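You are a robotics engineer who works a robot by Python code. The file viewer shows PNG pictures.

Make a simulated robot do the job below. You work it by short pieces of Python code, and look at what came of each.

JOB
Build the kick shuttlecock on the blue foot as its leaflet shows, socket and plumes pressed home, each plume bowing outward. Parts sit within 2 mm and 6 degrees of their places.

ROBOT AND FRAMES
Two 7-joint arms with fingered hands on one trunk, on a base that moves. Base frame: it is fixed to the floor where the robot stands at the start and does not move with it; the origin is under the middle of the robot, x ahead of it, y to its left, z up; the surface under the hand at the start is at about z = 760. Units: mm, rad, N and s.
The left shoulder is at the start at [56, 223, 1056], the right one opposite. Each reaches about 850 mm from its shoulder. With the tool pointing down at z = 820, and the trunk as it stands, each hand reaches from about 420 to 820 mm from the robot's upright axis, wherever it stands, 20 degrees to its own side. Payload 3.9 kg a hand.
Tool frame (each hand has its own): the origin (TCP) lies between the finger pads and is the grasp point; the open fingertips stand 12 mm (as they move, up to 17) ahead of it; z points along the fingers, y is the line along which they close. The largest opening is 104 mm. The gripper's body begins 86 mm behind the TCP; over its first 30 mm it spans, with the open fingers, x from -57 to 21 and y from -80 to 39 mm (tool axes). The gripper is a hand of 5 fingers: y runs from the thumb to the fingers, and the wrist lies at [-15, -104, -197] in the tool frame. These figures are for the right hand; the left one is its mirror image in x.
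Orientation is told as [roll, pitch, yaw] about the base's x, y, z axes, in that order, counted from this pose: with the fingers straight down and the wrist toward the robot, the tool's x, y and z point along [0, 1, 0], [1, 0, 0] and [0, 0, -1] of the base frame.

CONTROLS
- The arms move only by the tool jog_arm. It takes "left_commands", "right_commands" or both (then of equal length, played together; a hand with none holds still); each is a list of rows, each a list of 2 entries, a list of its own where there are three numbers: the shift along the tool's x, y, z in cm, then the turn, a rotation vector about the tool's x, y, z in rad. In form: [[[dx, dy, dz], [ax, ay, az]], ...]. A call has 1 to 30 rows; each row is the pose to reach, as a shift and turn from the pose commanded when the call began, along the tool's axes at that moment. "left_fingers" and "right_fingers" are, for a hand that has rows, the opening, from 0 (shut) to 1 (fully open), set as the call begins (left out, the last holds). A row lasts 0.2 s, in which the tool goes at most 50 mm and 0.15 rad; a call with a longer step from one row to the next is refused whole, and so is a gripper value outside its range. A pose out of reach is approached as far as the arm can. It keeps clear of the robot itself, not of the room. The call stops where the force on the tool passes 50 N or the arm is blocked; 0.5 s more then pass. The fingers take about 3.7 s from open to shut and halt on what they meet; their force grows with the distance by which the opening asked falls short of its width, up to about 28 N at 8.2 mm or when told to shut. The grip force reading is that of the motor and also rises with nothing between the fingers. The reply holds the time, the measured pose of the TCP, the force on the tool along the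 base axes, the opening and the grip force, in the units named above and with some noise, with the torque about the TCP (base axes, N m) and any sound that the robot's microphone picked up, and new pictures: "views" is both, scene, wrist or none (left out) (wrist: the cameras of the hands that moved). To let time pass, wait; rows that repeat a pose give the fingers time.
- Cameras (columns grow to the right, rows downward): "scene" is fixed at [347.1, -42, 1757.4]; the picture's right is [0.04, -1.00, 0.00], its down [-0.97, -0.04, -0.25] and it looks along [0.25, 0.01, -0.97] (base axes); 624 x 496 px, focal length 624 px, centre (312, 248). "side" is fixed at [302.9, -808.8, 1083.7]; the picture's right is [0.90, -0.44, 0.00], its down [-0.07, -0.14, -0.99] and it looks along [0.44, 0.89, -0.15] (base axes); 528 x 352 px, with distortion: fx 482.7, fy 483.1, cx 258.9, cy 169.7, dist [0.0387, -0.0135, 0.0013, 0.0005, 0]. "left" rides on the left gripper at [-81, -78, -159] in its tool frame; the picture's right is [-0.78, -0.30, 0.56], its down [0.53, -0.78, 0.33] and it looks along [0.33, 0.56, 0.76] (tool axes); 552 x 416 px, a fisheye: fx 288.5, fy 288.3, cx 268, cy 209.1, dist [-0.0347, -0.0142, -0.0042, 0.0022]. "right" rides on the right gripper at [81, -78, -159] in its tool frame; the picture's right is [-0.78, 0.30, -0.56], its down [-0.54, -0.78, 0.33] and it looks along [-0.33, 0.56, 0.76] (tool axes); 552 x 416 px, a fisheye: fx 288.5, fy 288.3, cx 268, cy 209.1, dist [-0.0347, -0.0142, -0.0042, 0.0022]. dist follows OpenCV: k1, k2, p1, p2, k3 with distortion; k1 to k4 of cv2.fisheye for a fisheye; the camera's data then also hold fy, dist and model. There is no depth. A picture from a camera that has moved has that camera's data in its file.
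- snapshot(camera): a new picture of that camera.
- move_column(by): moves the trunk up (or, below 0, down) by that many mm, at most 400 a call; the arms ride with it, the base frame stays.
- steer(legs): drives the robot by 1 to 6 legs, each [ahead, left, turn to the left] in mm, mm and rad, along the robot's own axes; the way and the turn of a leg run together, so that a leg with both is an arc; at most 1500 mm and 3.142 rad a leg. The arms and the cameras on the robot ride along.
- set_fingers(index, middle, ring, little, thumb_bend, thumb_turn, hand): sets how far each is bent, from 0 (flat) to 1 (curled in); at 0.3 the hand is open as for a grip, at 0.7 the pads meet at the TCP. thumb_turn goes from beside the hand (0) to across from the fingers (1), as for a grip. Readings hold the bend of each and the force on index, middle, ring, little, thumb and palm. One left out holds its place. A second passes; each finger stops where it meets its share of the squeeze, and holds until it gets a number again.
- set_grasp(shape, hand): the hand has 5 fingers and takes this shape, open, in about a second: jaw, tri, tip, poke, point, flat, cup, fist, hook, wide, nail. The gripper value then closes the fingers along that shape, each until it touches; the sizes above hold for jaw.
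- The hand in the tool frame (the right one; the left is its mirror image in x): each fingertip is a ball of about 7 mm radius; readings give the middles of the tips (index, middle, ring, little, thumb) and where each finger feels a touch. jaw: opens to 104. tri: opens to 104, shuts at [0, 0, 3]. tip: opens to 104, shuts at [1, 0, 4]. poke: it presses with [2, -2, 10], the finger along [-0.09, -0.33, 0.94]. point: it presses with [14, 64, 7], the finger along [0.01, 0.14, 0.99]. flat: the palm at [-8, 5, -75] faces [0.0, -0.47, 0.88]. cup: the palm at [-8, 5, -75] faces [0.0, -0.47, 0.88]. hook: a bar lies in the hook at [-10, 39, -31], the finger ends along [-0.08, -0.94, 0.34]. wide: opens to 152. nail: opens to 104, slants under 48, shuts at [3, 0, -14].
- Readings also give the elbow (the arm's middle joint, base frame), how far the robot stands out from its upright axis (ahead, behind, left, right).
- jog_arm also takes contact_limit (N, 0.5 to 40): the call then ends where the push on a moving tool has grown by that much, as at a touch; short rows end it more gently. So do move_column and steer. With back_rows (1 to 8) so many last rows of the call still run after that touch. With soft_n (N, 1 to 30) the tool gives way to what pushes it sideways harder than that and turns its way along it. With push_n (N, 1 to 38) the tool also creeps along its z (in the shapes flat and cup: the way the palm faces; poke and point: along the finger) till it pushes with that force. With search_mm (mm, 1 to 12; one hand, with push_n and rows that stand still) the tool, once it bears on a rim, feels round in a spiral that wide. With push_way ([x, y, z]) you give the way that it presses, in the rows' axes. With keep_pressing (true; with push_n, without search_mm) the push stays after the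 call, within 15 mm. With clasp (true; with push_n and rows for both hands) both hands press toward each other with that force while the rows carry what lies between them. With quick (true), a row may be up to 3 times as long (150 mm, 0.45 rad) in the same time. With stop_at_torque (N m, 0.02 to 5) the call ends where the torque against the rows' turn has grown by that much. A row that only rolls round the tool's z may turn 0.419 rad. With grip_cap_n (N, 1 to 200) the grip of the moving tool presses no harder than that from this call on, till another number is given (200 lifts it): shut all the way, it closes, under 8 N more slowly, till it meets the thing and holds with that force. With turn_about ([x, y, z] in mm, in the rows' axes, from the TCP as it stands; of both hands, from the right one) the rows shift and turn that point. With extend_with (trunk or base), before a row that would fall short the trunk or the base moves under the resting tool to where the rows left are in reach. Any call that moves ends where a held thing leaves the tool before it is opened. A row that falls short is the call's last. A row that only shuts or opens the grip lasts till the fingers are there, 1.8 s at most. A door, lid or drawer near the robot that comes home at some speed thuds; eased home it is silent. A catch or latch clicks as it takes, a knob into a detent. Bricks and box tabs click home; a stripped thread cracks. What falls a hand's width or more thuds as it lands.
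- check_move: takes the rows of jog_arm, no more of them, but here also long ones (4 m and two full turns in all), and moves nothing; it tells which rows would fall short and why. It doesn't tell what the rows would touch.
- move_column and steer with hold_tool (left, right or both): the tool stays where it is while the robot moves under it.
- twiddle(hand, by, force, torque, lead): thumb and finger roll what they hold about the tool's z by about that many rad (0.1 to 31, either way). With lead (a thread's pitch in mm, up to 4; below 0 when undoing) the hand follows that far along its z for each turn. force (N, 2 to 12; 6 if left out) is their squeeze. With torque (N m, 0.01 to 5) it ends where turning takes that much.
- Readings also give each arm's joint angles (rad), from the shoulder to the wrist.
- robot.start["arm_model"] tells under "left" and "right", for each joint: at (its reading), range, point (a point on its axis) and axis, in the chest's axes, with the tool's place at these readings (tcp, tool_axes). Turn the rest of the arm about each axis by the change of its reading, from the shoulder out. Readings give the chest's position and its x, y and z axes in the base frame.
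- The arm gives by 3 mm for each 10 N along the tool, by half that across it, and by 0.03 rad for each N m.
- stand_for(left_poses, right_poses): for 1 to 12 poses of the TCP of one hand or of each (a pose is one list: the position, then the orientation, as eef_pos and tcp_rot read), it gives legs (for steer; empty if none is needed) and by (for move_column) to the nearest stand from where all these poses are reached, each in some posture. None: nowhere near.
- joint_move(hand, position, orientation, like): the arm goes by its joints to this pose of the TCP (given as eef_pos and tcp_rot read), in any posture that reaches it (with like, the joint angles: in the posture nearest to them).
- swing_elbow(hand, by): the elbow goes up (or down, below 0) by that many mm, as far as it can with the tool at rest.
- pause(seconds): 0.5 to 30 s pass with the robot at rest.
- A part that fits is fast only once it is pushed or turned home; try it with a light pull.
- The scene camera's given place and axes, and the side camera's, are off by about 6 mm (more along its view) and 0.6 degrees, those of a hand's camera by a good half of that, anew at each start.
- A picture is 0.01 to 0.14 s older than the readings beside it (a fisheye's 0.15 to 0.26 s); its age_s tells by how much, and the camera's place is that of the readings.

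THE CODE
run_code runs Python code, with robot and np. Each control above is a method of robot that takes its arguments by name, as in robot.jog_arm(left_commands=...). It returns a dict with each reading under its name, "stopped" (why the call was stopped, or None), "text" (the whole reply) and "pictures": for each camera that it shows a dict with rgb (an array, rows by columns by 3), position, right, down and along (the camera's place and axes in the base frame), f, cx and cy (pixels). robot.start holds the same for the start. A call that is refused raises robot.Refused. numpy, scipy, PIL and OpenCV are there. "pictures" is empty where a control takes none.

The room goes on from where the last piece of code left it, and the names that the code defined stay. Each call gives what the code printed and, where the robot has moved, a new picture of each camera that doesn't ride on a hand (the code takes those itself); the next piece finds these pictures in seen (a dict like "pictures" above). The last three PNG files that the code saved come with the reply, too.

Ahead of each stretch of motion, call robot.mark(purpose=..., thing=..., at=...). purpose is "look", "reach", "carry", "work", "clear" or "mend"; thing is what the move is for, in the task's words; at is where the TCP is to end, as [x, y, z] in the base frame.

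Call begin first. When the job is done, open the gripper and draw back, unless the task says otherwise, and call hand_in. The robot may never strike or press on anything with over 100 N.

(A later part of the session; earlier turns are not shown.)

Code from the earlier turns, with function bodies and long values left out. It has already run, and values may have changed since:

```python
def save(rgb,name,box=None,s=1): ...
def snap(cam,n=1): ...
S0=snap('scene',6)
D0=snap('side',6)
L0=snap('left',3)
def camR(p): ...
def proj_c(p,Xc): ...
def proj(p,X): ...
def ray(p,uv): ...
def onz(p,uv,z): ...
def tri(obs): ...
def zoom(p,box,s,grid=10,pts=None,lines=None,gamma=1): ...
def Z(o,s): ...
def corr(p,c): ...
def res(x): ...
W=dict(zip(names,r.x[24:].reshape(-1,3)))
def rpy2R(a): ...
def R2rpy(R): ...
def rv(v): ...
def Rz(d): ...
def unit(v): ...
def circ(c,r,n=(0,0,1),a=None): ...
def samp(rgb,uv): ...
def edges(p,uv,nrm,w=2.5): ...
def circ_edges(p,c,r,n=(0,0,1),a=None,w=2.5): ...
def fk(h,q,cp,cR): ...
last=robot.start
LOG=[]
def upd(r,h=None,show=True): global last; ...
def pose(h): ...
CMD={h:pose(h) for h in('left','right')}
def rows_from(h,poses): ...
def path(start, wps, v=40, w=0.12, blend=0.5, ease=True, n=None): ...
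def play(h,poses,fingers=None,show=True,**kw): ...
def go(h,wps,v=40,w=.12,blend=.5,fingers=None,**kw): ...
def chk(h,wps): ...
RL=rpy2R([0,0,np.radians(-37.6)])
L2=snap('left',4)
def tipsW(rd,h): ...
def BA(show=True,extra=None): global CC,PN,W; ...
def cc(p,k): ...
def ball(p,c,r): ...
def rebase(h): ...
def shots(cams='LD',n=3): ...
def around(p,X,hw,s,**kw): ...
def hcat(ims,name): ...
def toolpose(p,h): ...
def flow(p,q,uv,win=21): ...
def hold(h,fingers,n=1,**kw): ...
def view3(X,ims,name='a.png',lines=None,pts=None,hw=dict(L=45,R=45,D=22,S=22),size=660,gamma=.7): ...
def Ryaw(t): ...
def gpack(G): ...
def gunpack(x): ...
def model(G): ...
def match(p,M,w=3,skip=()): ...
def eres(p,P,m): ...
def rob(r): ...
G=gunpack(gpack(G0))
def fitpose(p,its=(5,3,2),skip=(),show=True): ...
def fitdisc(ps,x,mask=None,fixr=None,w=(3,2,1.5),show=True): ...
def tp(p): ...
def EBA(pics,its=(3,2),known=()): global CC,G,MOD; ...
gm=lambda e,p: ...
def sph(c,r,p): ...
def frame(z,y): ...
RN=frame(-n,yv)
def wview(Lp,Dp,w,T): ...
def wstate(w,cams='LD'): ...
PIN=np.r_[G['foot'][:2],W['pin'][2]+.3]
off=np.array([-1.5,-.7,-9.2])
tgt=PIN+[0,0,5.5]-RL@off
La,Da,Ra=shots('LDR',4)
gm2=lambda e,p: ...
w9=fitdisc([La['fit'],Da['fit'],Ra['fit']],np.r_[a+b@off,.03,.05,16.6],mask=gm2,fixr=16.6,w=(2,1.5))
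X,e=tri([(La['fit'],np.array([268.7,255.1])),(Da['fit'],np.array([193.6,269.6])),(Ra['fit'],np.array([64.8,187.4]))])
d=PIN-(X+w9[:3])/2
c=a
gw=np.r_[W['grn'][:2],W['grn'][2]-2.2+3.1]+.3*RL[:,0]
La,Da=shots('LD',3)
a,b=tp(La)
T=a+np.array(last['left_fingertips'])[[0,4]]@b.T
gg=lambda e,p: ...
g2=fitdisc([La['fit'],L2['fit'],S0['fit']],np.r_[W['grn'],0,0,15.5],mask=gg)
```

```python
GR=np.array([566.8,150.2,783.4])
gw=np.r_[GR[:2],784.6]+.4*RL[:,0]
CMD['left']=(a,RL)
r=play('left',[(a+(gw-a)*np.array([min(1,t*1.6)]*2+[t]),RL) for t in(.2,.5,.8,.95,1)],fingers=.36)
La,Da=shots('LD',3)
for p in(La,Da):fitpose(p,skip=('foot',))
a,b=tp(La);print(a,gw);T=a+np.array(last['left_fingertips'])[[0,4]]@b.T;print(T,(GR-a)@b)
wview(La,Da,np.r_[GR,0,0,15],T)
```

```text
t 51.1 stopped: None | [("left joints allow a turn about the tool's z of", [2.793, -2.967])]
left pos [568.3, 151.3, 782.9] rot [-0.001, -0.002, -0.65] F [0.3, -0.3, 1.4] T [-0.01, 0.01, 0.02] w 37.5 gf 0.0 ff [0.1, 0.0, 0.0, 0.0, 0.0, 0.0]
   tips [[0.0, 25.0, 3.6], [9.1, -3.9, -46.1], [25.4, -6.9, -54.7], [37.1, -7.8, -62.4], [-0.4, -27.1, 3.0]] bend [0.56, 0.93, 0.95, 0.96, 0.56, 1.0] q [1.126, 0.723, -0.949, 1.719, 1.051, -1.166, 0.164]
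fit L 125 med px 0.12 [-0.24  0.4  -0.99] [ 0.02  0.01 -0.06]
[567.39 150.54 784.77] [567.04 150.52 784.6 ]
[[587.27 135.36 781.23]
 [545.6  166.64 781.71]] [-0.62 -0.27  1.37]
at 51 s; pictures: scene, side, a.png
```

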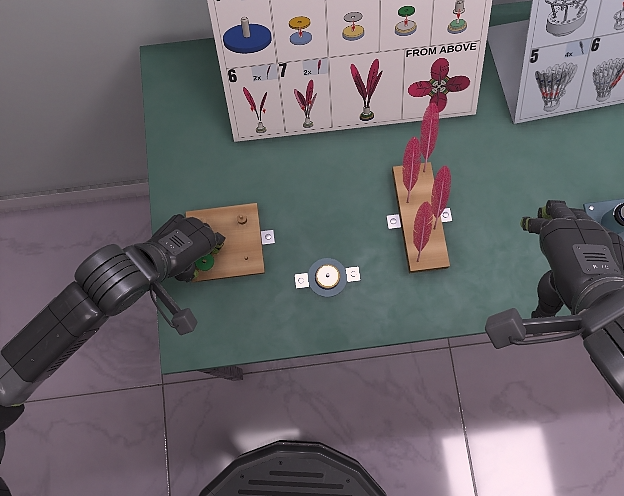

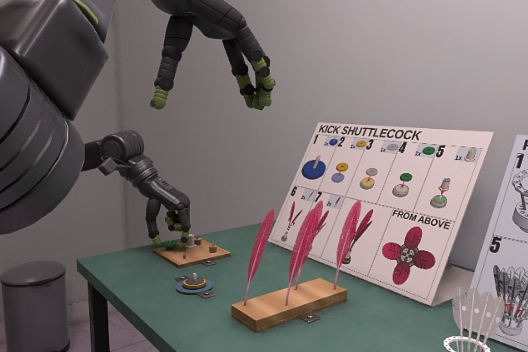

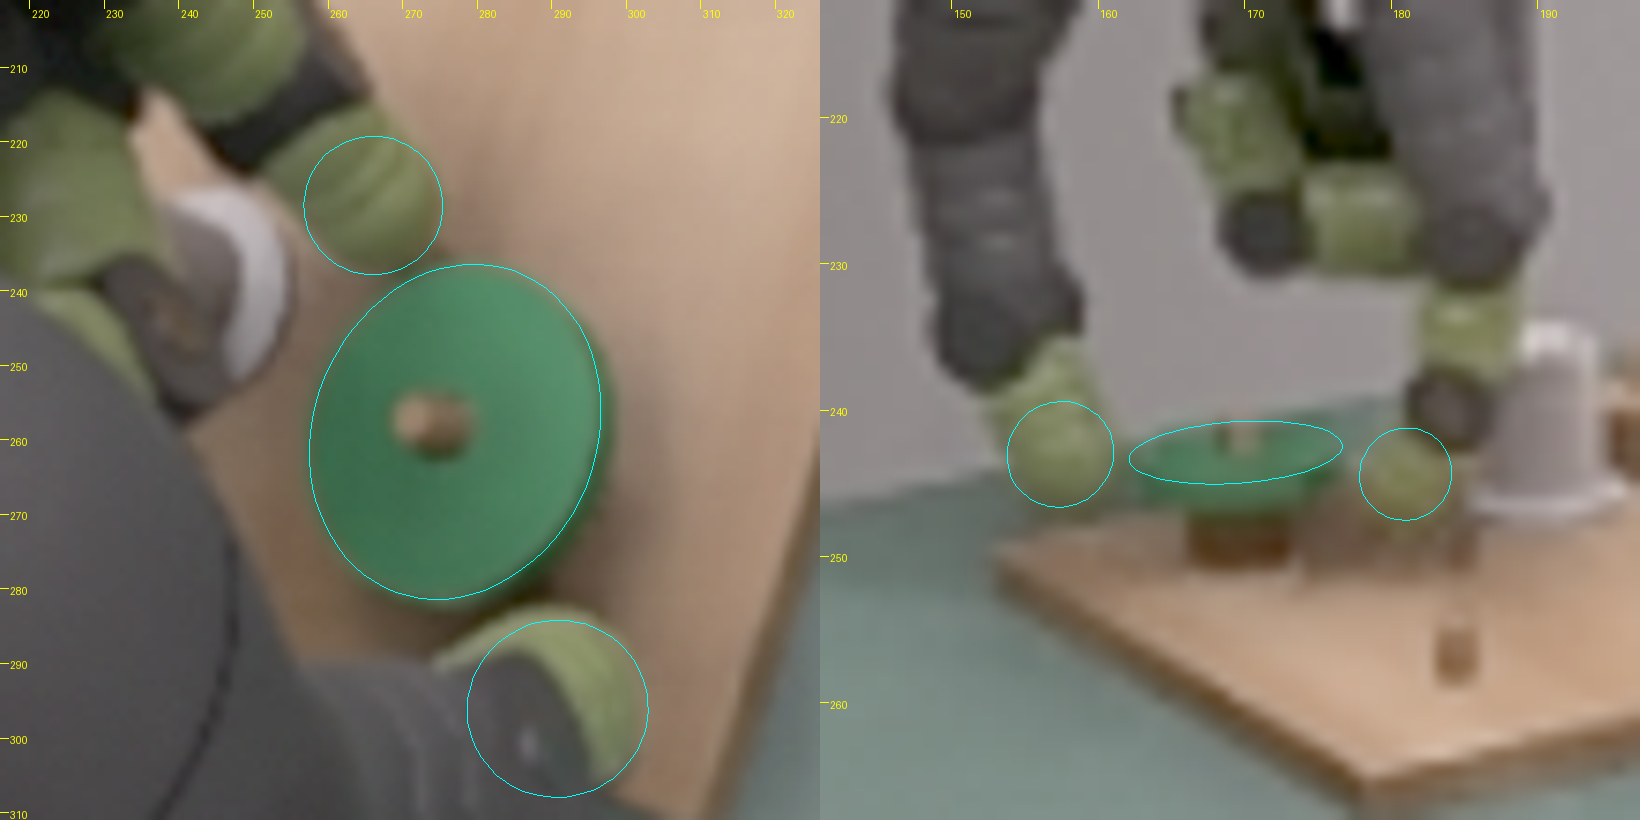

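```python
Sa,Ra=shots('SR',4);fitpose(Sa);fitpose(Ra,skip=('foot',));PRE=[La,Da,Sa,Ra]
r=hold('left',.19,3,grip_cap_n=6)
ff=last['left_finger forces']
if ff[0]>3 and ff[4]>3 and last['left_grip_width']>24:
    off=(GR-a)@b;c=CMD['left'][0].copy();tgt=PIN+[.3,0,8]-RL@off;d=(tgt-c)*[1,1,0]
    robot.mark(purpose='carry',thing='green disc',at=(tgt-[0,0,15]).tolist())
    r=go('left',[(c+[0,0,14],RL),(c+[0,0,24]+d*.08,RL),(c+d*.95+[0,0,24],RL),(tgt,RL)],v=[8,14,30,9])
La,Da,Ra=shots('LDR',4)
for p in(La,Da,Ra):fitpose(p,skip=('foot',))
a,b=tp(La);print(a,a+b@off)
view3(a+b@off,[La,Da,Ra],pts=[PIN,a+b@off],hw=dict(L=35,D=20,R=20),size=560)
view3(PIN,PRE,'b.png',pts=[PIN],hw=dict(L=14,D=10,R=10,S=10),size=420)
```

```text
fit R 190 med px 0.1 [-0.43 -0.21 -1.74] [-0.07 -0.03  0.1 ]
t 52.9 stopped: None | [('left_mean force', [-0.08, 0.17, 0.35]), ('left_touch', [[-0.2, 15.7, 3.8], None, None, None, [0.1, -13.9, 2.9]]), ('right_mean force', [-0.03, 0.04, 0.22]), ("left joints allow a turn about the tool's z of", [2.793, -2.967])]
left pos [568.0, 151.4, 783.1] rot [-0.001, -0.003, -0.65] F [-0.8, -0.1, -0.6] T [-0.01, 0.02, -0.01] w 25.3 gf 5.7 ff [5.3, 0.0, 0.0, 0.0, 5.6, 0.1]
   tips [[-1.3, 19.4, 4.2], [9.4, -4.6, -55.2], [25.1, -7.3, -63.1], [35.9, -6.8, -68.7], [0.0, -19.6, 3.4]] bend [0.6, 0.98, 1.0, 1.0, 0.61, 1.0] q [1.124, 0.723, -0.949, 1.721, 1.049, -1.164, 0.164]
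t 55.8 stopped: None | [('left_touch', [[-1.0, 15.1, 3.6], None, None, None, [-0.1, -13.0, 3.0]]), ("left joints allow a turn about the tool's z of", [1.745, -2.269])]
left pos [554.9, -48.6, 795.3] rot [-0.001, -0.002, -0.65] F [-0.2, 0.8, 1.1] T [0.03, 0.03, 0.0] w 25.3 gf 6.1 ff [5.5, 0.0, 0.1, 0.1, 5.4, 0.0]
   tips [[0.3, 20.6, 3.7], [9.3, -2.1, -58.0], [25.2, -4.6, -65.3], [37.7, -6.0, -70.2], [0.0, -19.6, 3.4]] bend [0.6, 1.0, 1.0, 1.0, 0.61, 1.0] q [1.237, 0.253, -1.103, 1.595, 0.773, -1.302, 0.494]
fit L 150 med px 0.11 [ 0.18  1.51 -0.35] [-0.02 -0.08  0.09]
fit R 144 med px 0.11 [-0.79 -0.33 -1.62] [-0.11 -0.01  0.11]
[553.81 -47.15 797.04] [553.22 -47.48 795.68]
at 56 s; pictures: scene, side, a.png, b.png
```

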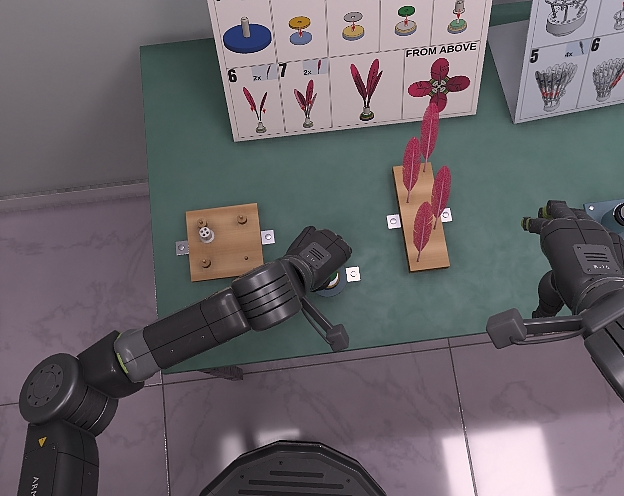

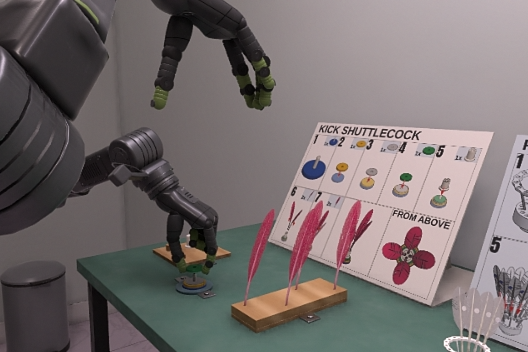

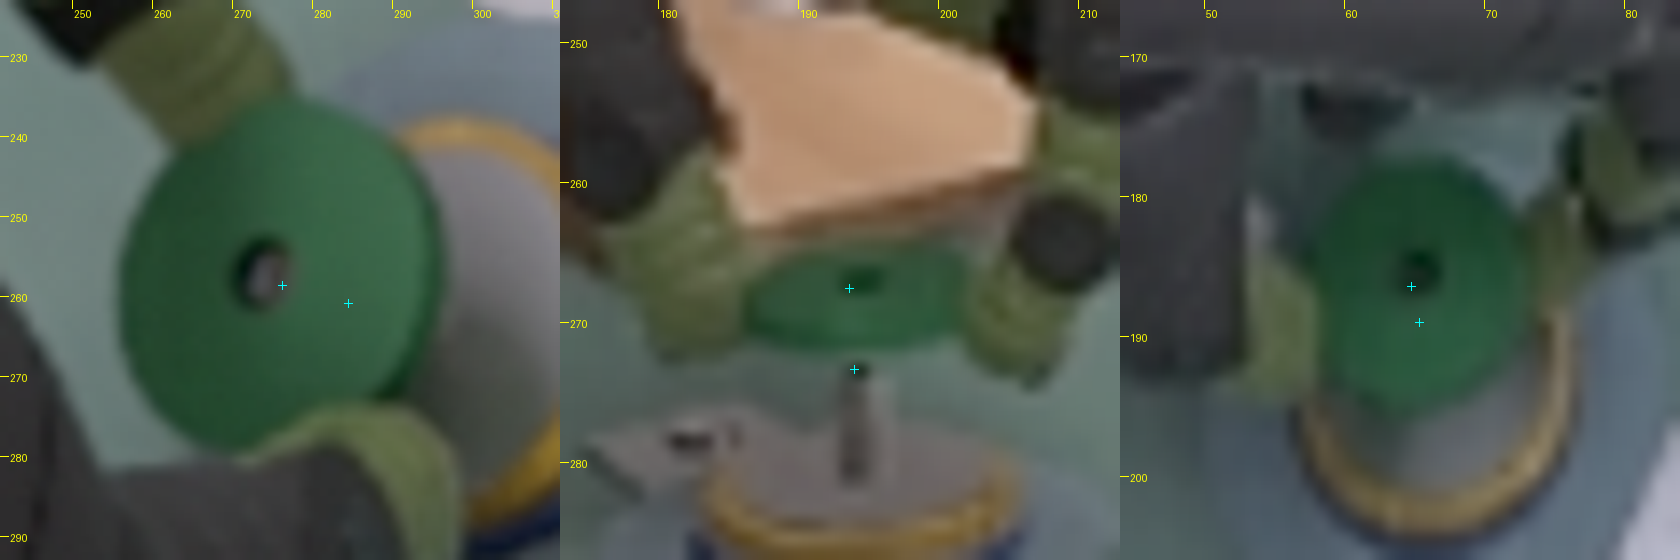

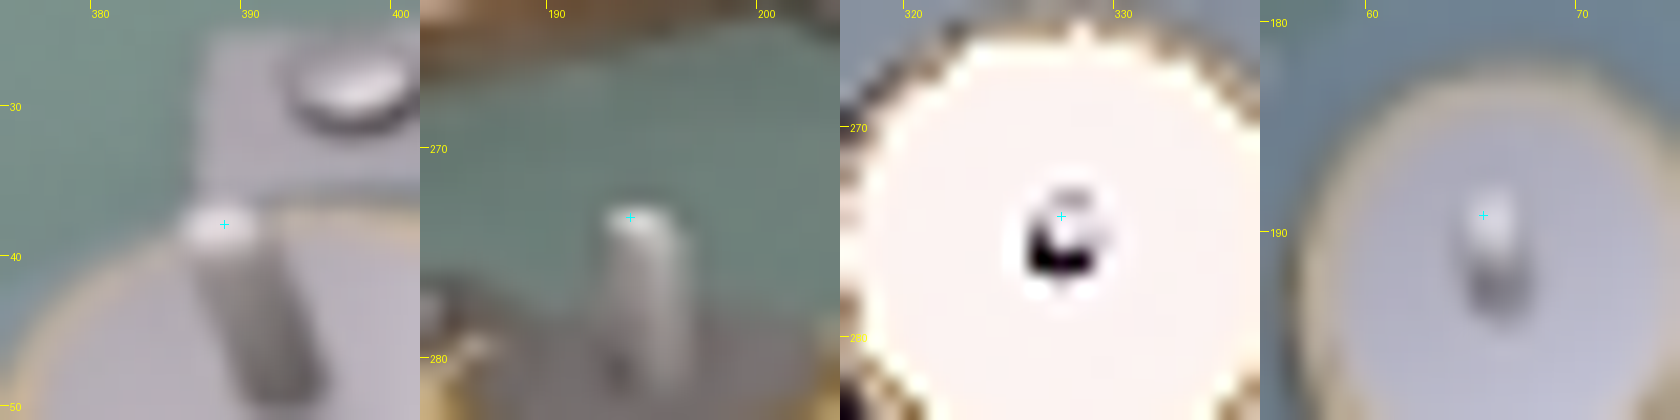

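```python
def trioff(X,items):
    # items: (picture, pixel offset from the projection of X)
    return tri([(p['fit'],proj(p['fit'],X)[0]+np.array(o)) for p,o in items])
PIN2,e=trioff(PIN,[(PRE[0],(-.15,.3)),(PRE[1],(.55,.1)),(PRE[2],(.45,.1)),(PRE[3],(.45,.15))]);print(PIN2,e)
H,e=trioff(a+b@off,[(La,(-19/8,-12/8)),(Da,(14/14,-9/14)),(Ra,(7/14,-12/14))]);print(H,e)
d=PIN2-H;print(d)
if np.hypot(*d[:2])<2.5:
    c=CMD['left'][0]+[d[0],d[1],0]
    r=play('left',[(c+[0,0,-z],RL) for z in(2,4.5,7,8.5,10,13,16,18,19.5)],contact_limit=2.5)
    La,Da=shots('LD',3)
    for p in(La,Da):fitpose(p,skip=('foot',))
    a,b=tp(La);print(a);view3(PIN-[0,0,8],[La,Da],pts=[PIN2])
```

```text
[553.8  -48.38 784.8 ] [ 0.03 -0.15 -0.2   0.3  -0.12 -0.28 -0.06 -0.04]
[554.81 -47.68 796.58] [ 0.    0.   -0.1   0.02  0.09 -0.06]
[ -1.    -0.7  -11.78]
t 58.0 stopped: stopped in row 7 (left hand): the held thing left the tool; the commanded pose is now the measured one | [('left_touch', [[-4.1, 13.3, 12.1], None, None, None, [-3.7, -16.9, 11.7]]), ("left joints allow a turn about the tool's z of", [1.745, -2.269]), ('stopped in row 7 (left hand)', 'the held thing left the tool; the commanded pose is now the measured one')]
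left pos [555.4, -48.7, 783.6] rot [-0.004, -0.007, -0.65] F [0.0, -0.2, 1.5] T [-0.01, -0.01, -0.04] w 16.7 gf 3.2 ff [0.7, 0.0, 0.0, 0.1, 0.7, 0.1]
   tips [[-0.8, 12.2, 4.0], [8.6, -4.3, -53.4], [25.4, -6.2, -59.7], [36.8, -7.4, -66.5], [-1.4, -12.3, 1.5]] bend [0.67, 0.97, 0.98, 0.99, 0.64, 1.0] q [1.216, 0.251, -1.11, 1.585, 0.756, -1.276, 0.49]
fit L 145 med px 0.11 [ 1.04  1.92 -0.49] [ 0.01 -0.1   0.06]
[553.3  -49.37 783.39]
at 58 s; pictures: scene, side, a.png
```

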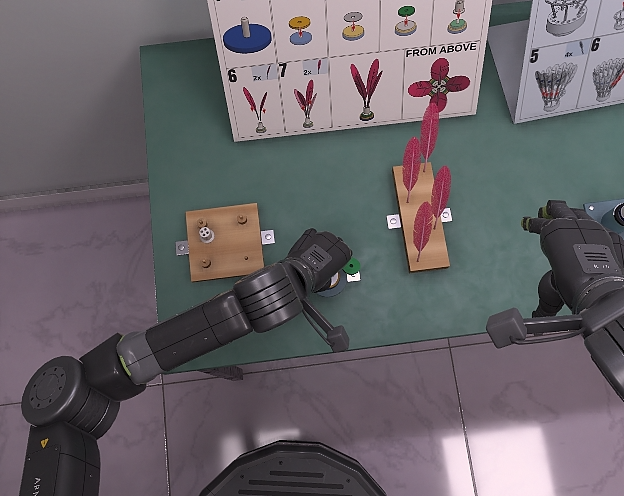

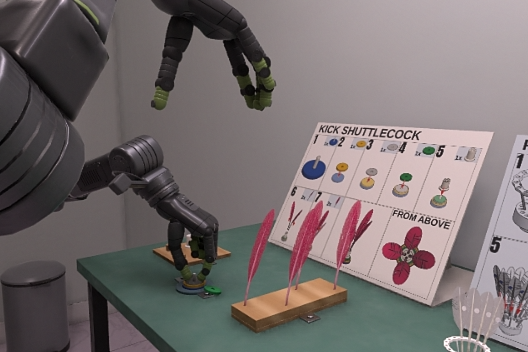

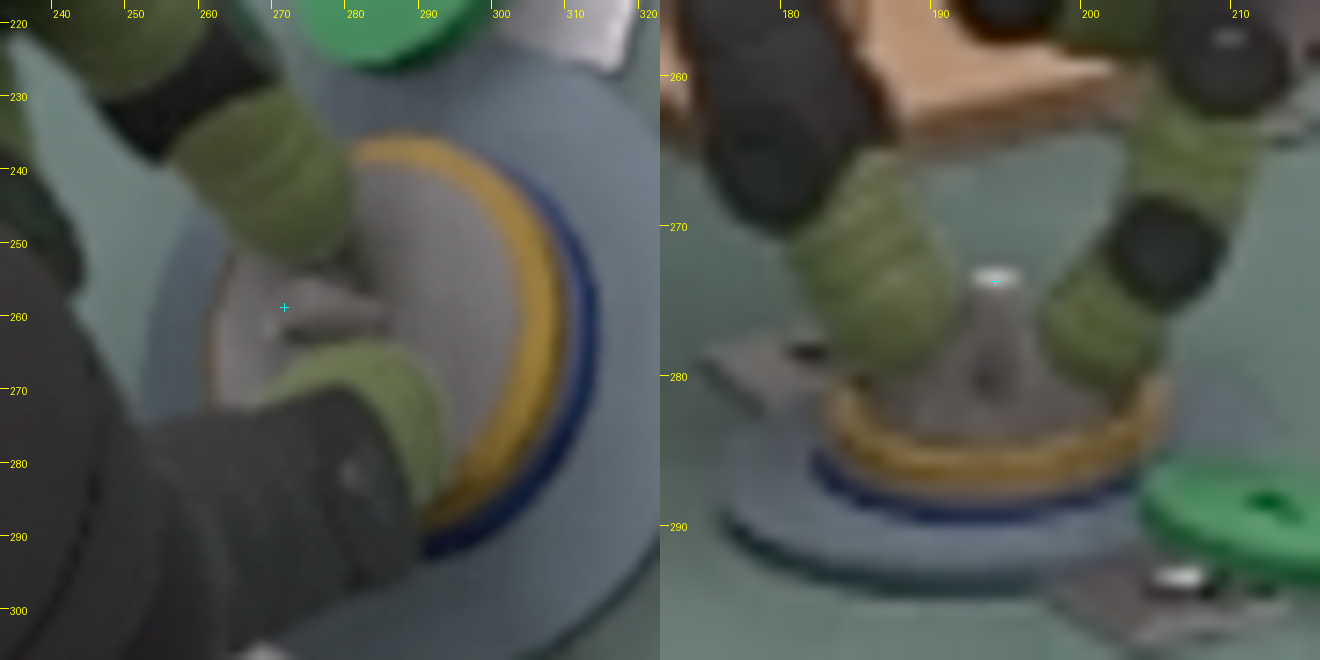

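```python
La,Da,Ra,Sa=shots('LDRS',4)
for p in(La,Da,Ra,Sa):fitpose(p,skip=('foot',))
X,e=tri([(Da['fit'],np.array([212.5,288.4])),(Sa['fit'],np.array([351,266.5]))]);print(X,e)
view3(X,[La,Da],pts=[X],hw=dict(L=40,D=20));view3(X,[Ra,Sa],'b.png',pts=[X],hw=dict(R=25,S=25))
```

```text
fit L 146 med px 0.11 [ 1.05  1.94 -0.5 ] [ 0.01 -0.1   0.06]
fit R 138 med px 0.11 [ 0.09 -0.12 -0.51] [0.   0.06 0.01]
[571.98 -85.7  768.44] [-0.28  0.08  0.08 -0.28]
at 58 s; pictures: a.png, b.png
```

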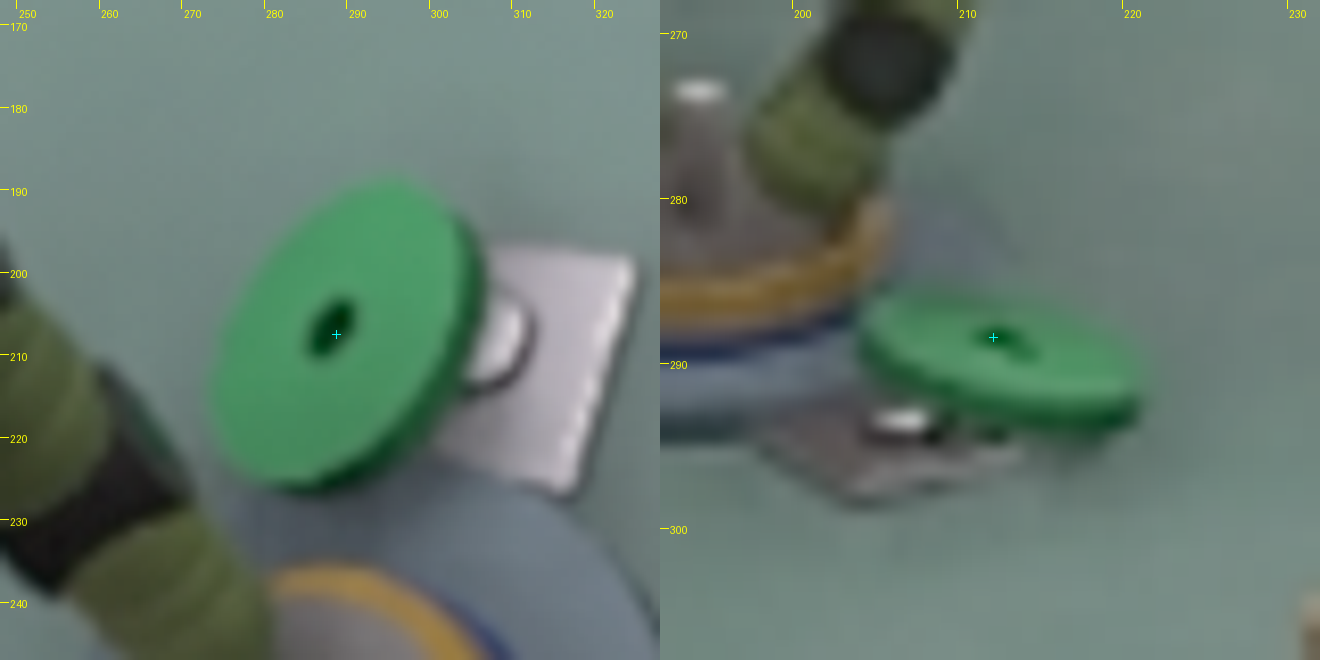

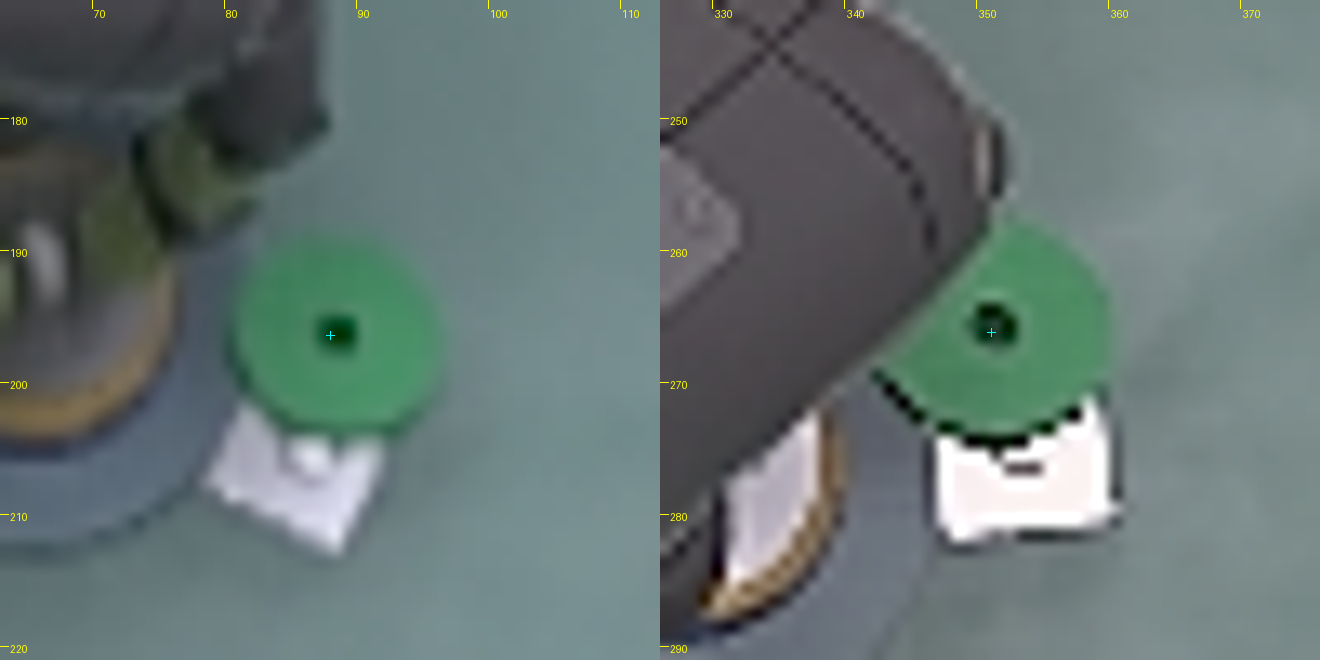

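```python
X2,e=trioff(X,[(La,(-.55,-.6)),(Da,(.45,.3)),(Ra,(.45,-.1)),(Sa,(.2,-.45))]);print(X2,e)
def gch(p):
    q=dict(p);g=p['rgb'][...,1];q['rgb']=np.stack([g,g,g],-1);return q
g3=fitdisc([gch(p['fit']) for p in(La,Da,Ra,Sa)],np.r_[X2,.25,-.1,15],mask=lambda e,p:e['ci'][:,1]>e['co'][:,1]+5,w=(2,1.5,1.2))
n=unit([g3[3],g3[4],1])
ln=[circ(g3[:3],g3[5],n),circ(g3[:3]-4*n,g3[5],n)]
view3(X,[La,Da],lines=ln,hw=dict(L=40,D=20))
Rb=Ryaw(G['th'][0]);B=circ(g3[:3]-4*n,15,n,np.radians(np.arange(0,360,30)))
for ang,q in zip(range(0,360,30),B):print(ang,q,(q-G['nest'][:3])@Rb,np.linalg.norm((q-G['nest'][:3])[:2]).round(1))
for rd in LOG[-3:]:
    print(fk('left',rd['left_joint angles'],np.array(rd['chest position']),np.array(rd['chest axes']).T)[0],rd['left_eef_pos'])
```

```text
[572.86 -86.04 768.07] [ 0.12  0.02  0.11 -0.11 -0.03 -0.11  0.01 -0.01]
[573.57 -86.19 767.58   0.25  -0.02  14.93] n [np.int64(50), np.int64(47), np.int64(30), np.int64(19)] rms 1.05 tilt 13.9 az -5.7
0 [587.18 -86.01 760.11] [ 26.94 -43.21  -3.76] 50.9
30 [585.23 -78.52 760.78] [ 26.28 -35.5   -3.1 ] 44.2
60 [579.9  -73.07 762.22] [ 21.95 -29.23  -1.65] 36.5
90 [572.62 -71.1  764.06] [ 15.1  -26.06   0.19] 30.1
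120 [565.33 -73.15 765.81] [  7.58 -26.86   1.93] 27.9
150 [560.   -78.67 766.99] [  1.39 -31.4    3.11] 31.4
180 [558.05 -86.18 767.28] [ -1.8  -38.47   3.41] 38.5
210 [560.   -93.67 766.62] [ -1.14 -46.18   2.74] 46.2
240 [565.33 -99.13 765.17] [  3.19 -52.46   1.3 ] 52.6
270 [ 572.62 -101.09  763.33] [ 10.04 -55.62  -0.54] 56.5
300 [579.9  -99.04 761.59] [ 17.57 -54.83  -2.29] 57.6
330 [585.23 -93.52 760.41] [ 23.75 -50.29  -3.47] 55.6
[565.9  150.78 785.05] [568.0, 151.4, 783.1]
[554.33 -47.45 797.11] [554.9, -48.6, 795.3]
[554.34 -49.44 785.45] [555.4, -48.7, 783.6]
at 58 s; pictures: a.png
```

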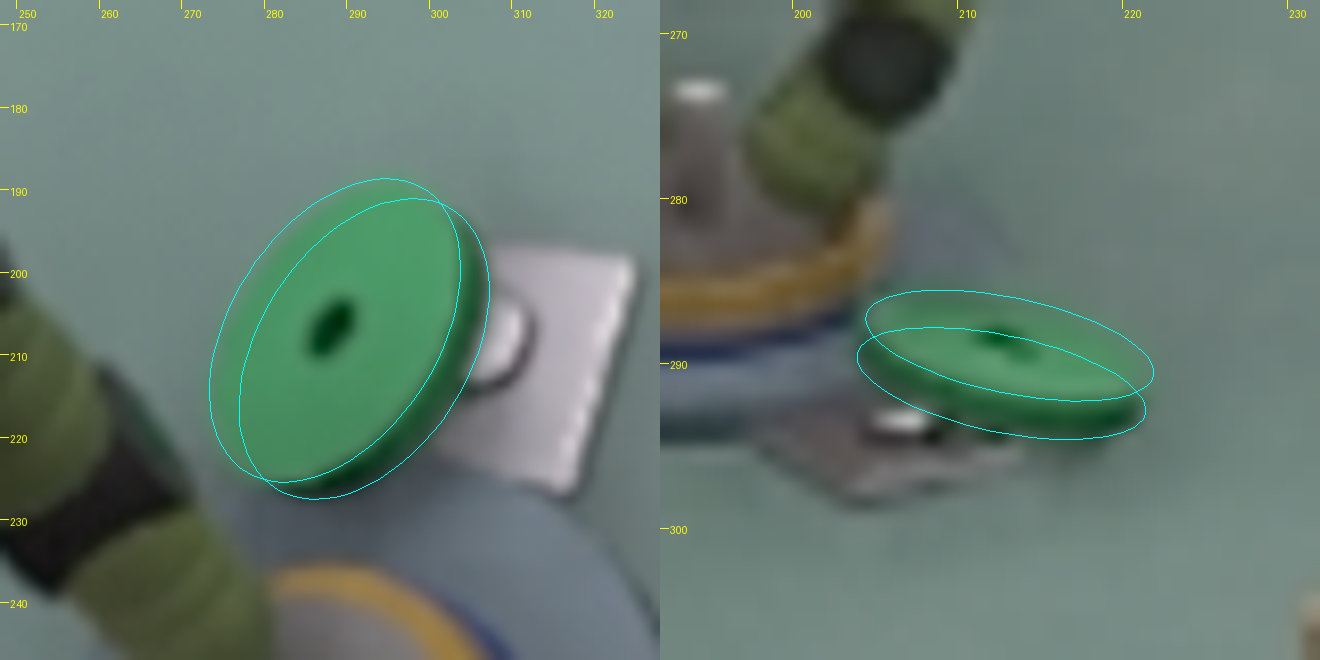

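```python
a,b=tp(La);CMD['left']=pose('left');CMD['left']=(a,CMD['left'][1])
dn=unit([g3[3],g3[4],0]);nn=dn*np.sin(np.radians(12.5))+np.array([0,0,np.cos(np.radians(12.5))])
RG=frame(-nn,dn);gb=g3[:3]-3.9*n   # middle of the disc's underside
gt=gb-RG@[-1.7,-.5,-7.0]
robot.mark(purpose='mend',thing='green disc',at=gt.tolist())
chk('left',[(gt+[0,0,25],RG),(gt,RG)])
r=go('left',[(a+[0,0,14],RL),(a+[6,-12,22],Rz(8)@RL)],v=[9,14],w=.1,blend=.4,fingers=.3,show=False)
r=upd(robot.set_grasp(shape='nail',hand='left'),'left',False)
r=go('left',[(gt+[0,0,32],RG),(gt+[0,0,8],RG)],v=[8,7],w=.065,fingers=.36)
La,Da,Ra=shots('LDR',3)
for p in(La,Da,Ra):fitpose(p,skip=('foot',))
a,b=tp(La);print(a,CMD['left'][0],(gb-a)@b,n@b);T=a+np.array(last['left_fingertips'])[[0,4]]@b.T
wview(La,Da,g3,T)
```

```text
every row is in reach
left fingertips at the last pose, as now bent (base frame): [[584.0, -86.0, 751.0], [581.0, -77.0, 809.0], [583.0, -60.0, 817.0], [583.0, -48.0, 823.0], [560.0, -83.0, 757.0]]
t 63.5 stopped: None | [("left joints allow a turn about the tool's z of", [1.571, -0.873])]
left pos [572.7, -84.5, 765.3] rot [0.002, 0.22, -0.104] F [-0.1, 0.1, 0.0] T [-0.02, 0.0, 0.01] w 37.4 gf 0.1 ff [0.0, 0.0, 0.0, 0.0, 0.0, 0.0]
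   tips [[-2.2, 26.6, -13.5], [9.6, -2.8, -47.1], [24.9, -6.8, -55.7], [35.8, -7.9, -62.0], [-1.0, -26.6, -15.3]] bend [0.65, 0.93, 0.95, 0.96, 0.45, 1.0] q [1.356, -0.017, -1.234, 1.192, 0.731, -1.491, 0.988]
fit L 104 med px 0.11 [0.46 0.31 0.17] [0.01 0.05 0.15]
fit R 117 med px 0.11 [-0.19 -0.81 -0.54] [ 0.01 -0.02 -0.06]
[571.7  -84.81 765.07] [571.79 -84.31 764.85] [-1.19  1.33  1.01] [ 0.    0.02 -1.  ]
at 63 s; pictures: scene, side, a.png
```

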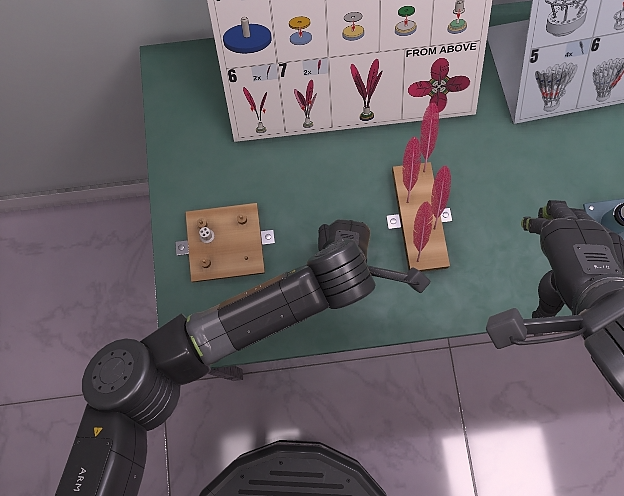

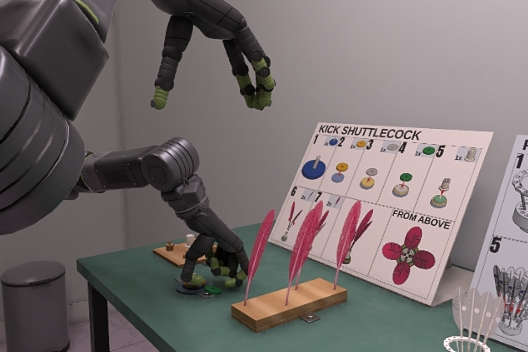

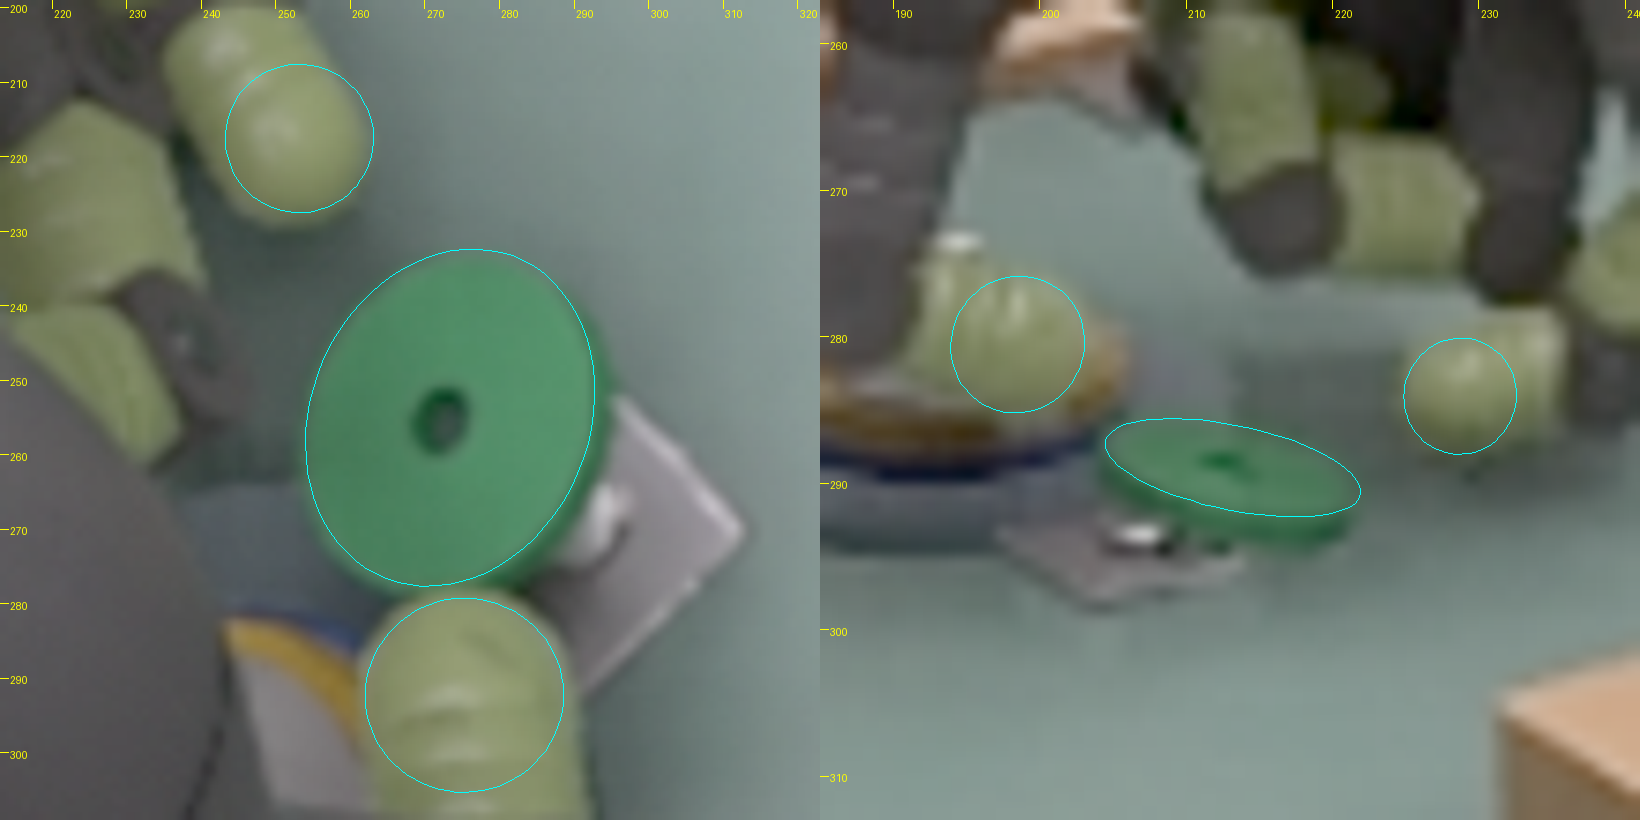

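```python
c=CMD['left'][0]+[.1,.5,0]
r=play('left',[(c+[0,0,-z],RG) for z in(1,2.5,4,5.5,6.5,7.3,8,8.6)],fingers=.305,contact_limit=1.2)
La,Da,Ra=shots('LDR',3)
for p in(La,Da,Ra):fitpose(p,skip=('foot',))
a,b=tp(La);print(a,CMD['left'][0],(gb-a)@b,n@b);T=a+np.array(last['left_fingertips'])[[0,4]]@b.T;print(T,(T-gb)@n)
wview(La,Da,g3,T)
```

```text
t 65.5 stopped: stopped in row 7 (left hand): the force on the tool changed by as much as was asked; the commanded pose now lies on the row's line, as far along as the tool got | [('left_touch', [[-5.3, 27.1, -6.3], None, None, None, None]), ("left joints allow a turn about the tool's z of", [1.571, -0.873]), ('stopped in row 7 (left hand)', "the force on the tool changed by as much as was asked; the commanded pose now lies on the row's line, as far along as the tool got")]
left pos [572.4, -83.2, 758.5] rot [0.002, 0.218, -0.106] F [-0.9, -0.2, 2.2] T [-0.03, -0.04, -0.01] w 31.4 gf 0.1 ff [1.8, 0.1, 0.1, 0.0, 0.0, 0.0]
   tips [[-2.2, 23.0, -13.7], [9.6, -4.4, -48.2], [24.9, -6.8, -55.7], [35.8, -7.9, -62.0], [-2.2, -22.9, -15.8]] bend [0.7, 0.93, 0.95, 0.96, 0.5, 1.0] q [1.346, -0.017, -1.237, 1.187, 0.723, -1.48, 0.988]
fit L 107 med px 0.1 [ 0.41  1.25 -0.48] [ 0.02 -0.02  0.08]
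fit R 116 med px 0.11 [-0.17 -0.44 -0.94] [ 0.04  0.01 -0.05]
[571.97 -84.46 758.78] [572.4 -83.2 758.5] [-1.55 -0.26 -5.08] [ 0.    0.03 -1.  ]
[[597.   -89.38 767.22]
 [552.87 -84.64 779.12]] [ 9.22 10.11]
at 65 s; pictures: scene, side, a.png
```

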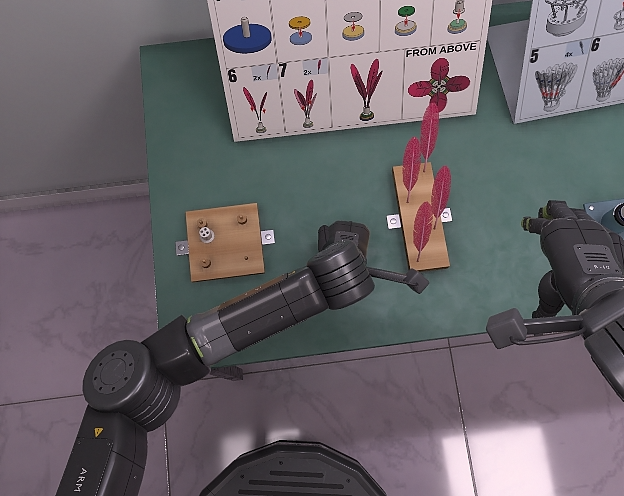

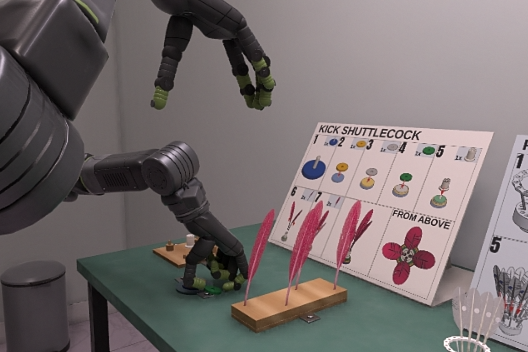

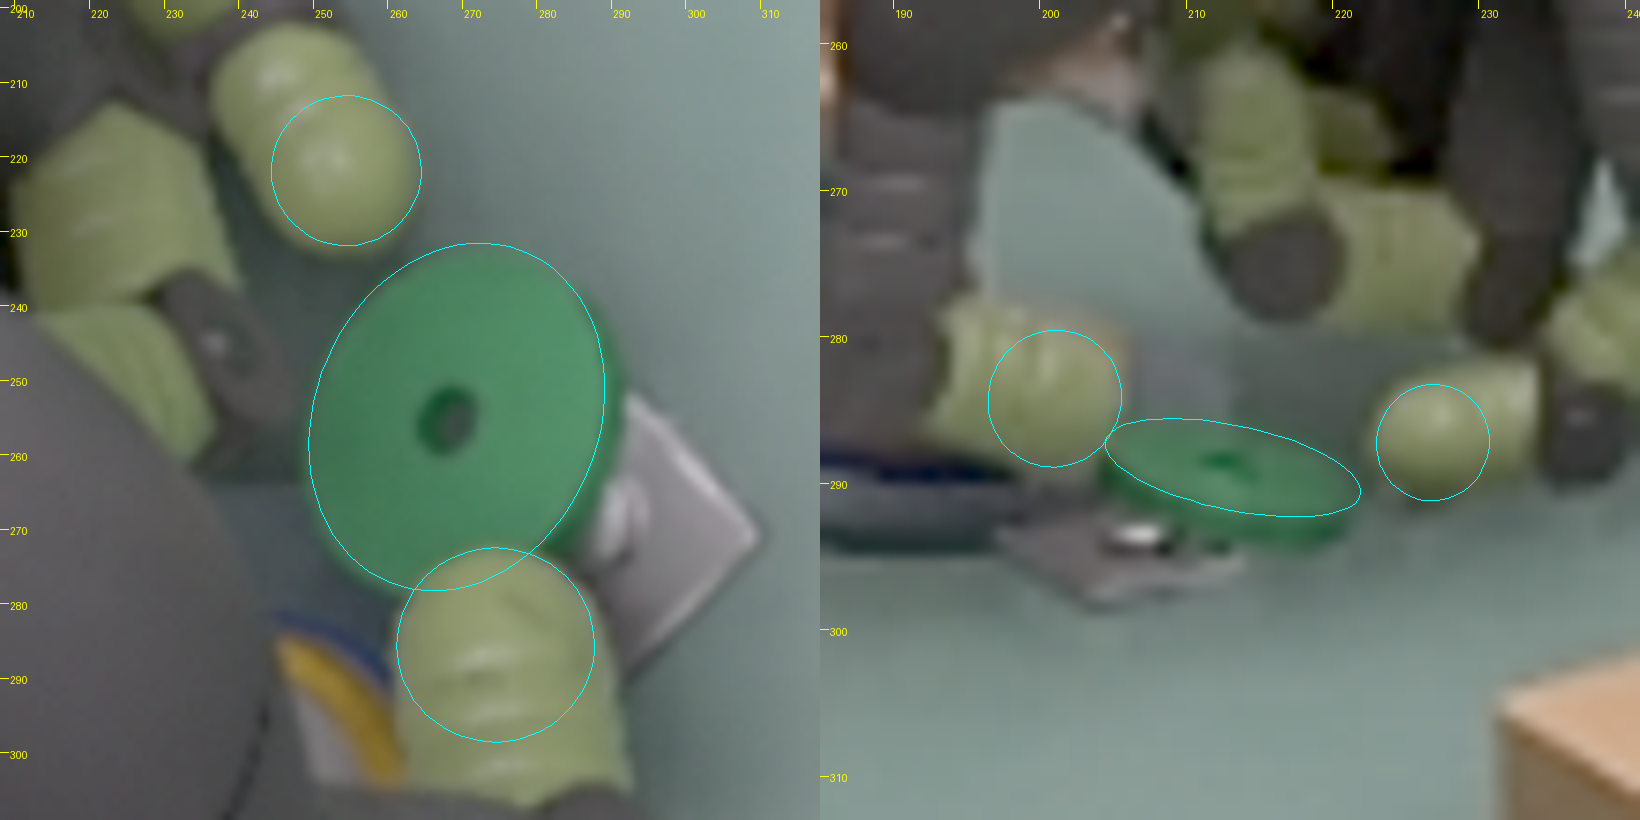

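```python
CMD['left']=(a,RG)
r=hold('left',.18,3,grip_cap_n=6)
La,Da,Ra=shots('LDR',3)
for p in(La,Da,Ra):fitpose(p,skip=('foot',))
a,b=tp(La);T=a+np.array(last['left_fingertips'])[[0,4]]@b.T
def fitgreen(ps,x): return fitdisc([gch(p['fit']) for p in ps],x,mask=lambda e,p:e['ci'][:,1]>e['co'][:,1]+5,w=(3,2,1.5),fixr=14.9)
g4=fitgreen([La,Da],g3);n4=unit([g4[3],g4[4],1]);print(a,(g4[:3]-a)@b,n4@b)
wview(La,Da,g4,T)
```

```text
t 67.0 stopped: None | [('left_mean force', [0.41, -0.16, 1.19]), ('left_touch', [[1.0, 13.1, -8.1], None, None, None, [0.3, -14.8, -7.6]]), ('right_mean force', [-0.02, -0.11, 0.01]), ("left joints allow a turn about the tool's z of", [1.571, -0.873])]
left pos [572.3, -82.8, 758.6] rot [0.002, 0.22, -0.106] F [0.2, 0.3, 1.0] T [-0.01, 0.0, 0.01] w 23.2 gf 6.4 ff [6.3, 0.1, 0.1, 0.0, 6.5, 0.0]
   tips [[-1.9, 18.7, -12.5], [8.6, -4.4, -55.5], [25.0, -7.1, -63.1], [36.0, -7.1, -67.6], [-1.7, -20.9, -15.6]] bend [0.71, 0.98, 1.0, 1.0, 0.5, 1.0] q [1.346, -0.017, -1.237, 1.187, 0.724, -1.48, 0.986]
fit L 104 med px 0.11 [ 0.47  1.15 -0.6 ] [ 0.01 -0.03  0.08]
fit R 117 med px 0.1 [-0.35 -0.79 -0.94] [ 0.02  0.02 -0.05]
[573.58 -86.01 767.42   0.26  -0.05  14.92] n [np.int64(44), np.int64(40)] rms 0.71 tilt 14.9 az -9.8
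[571.81 -84.18 758.94] [-1.62  0.07 -8.71] [-0.02  0.04 -1.  ]
at 67 s; pictures: scene, side, a.png
```

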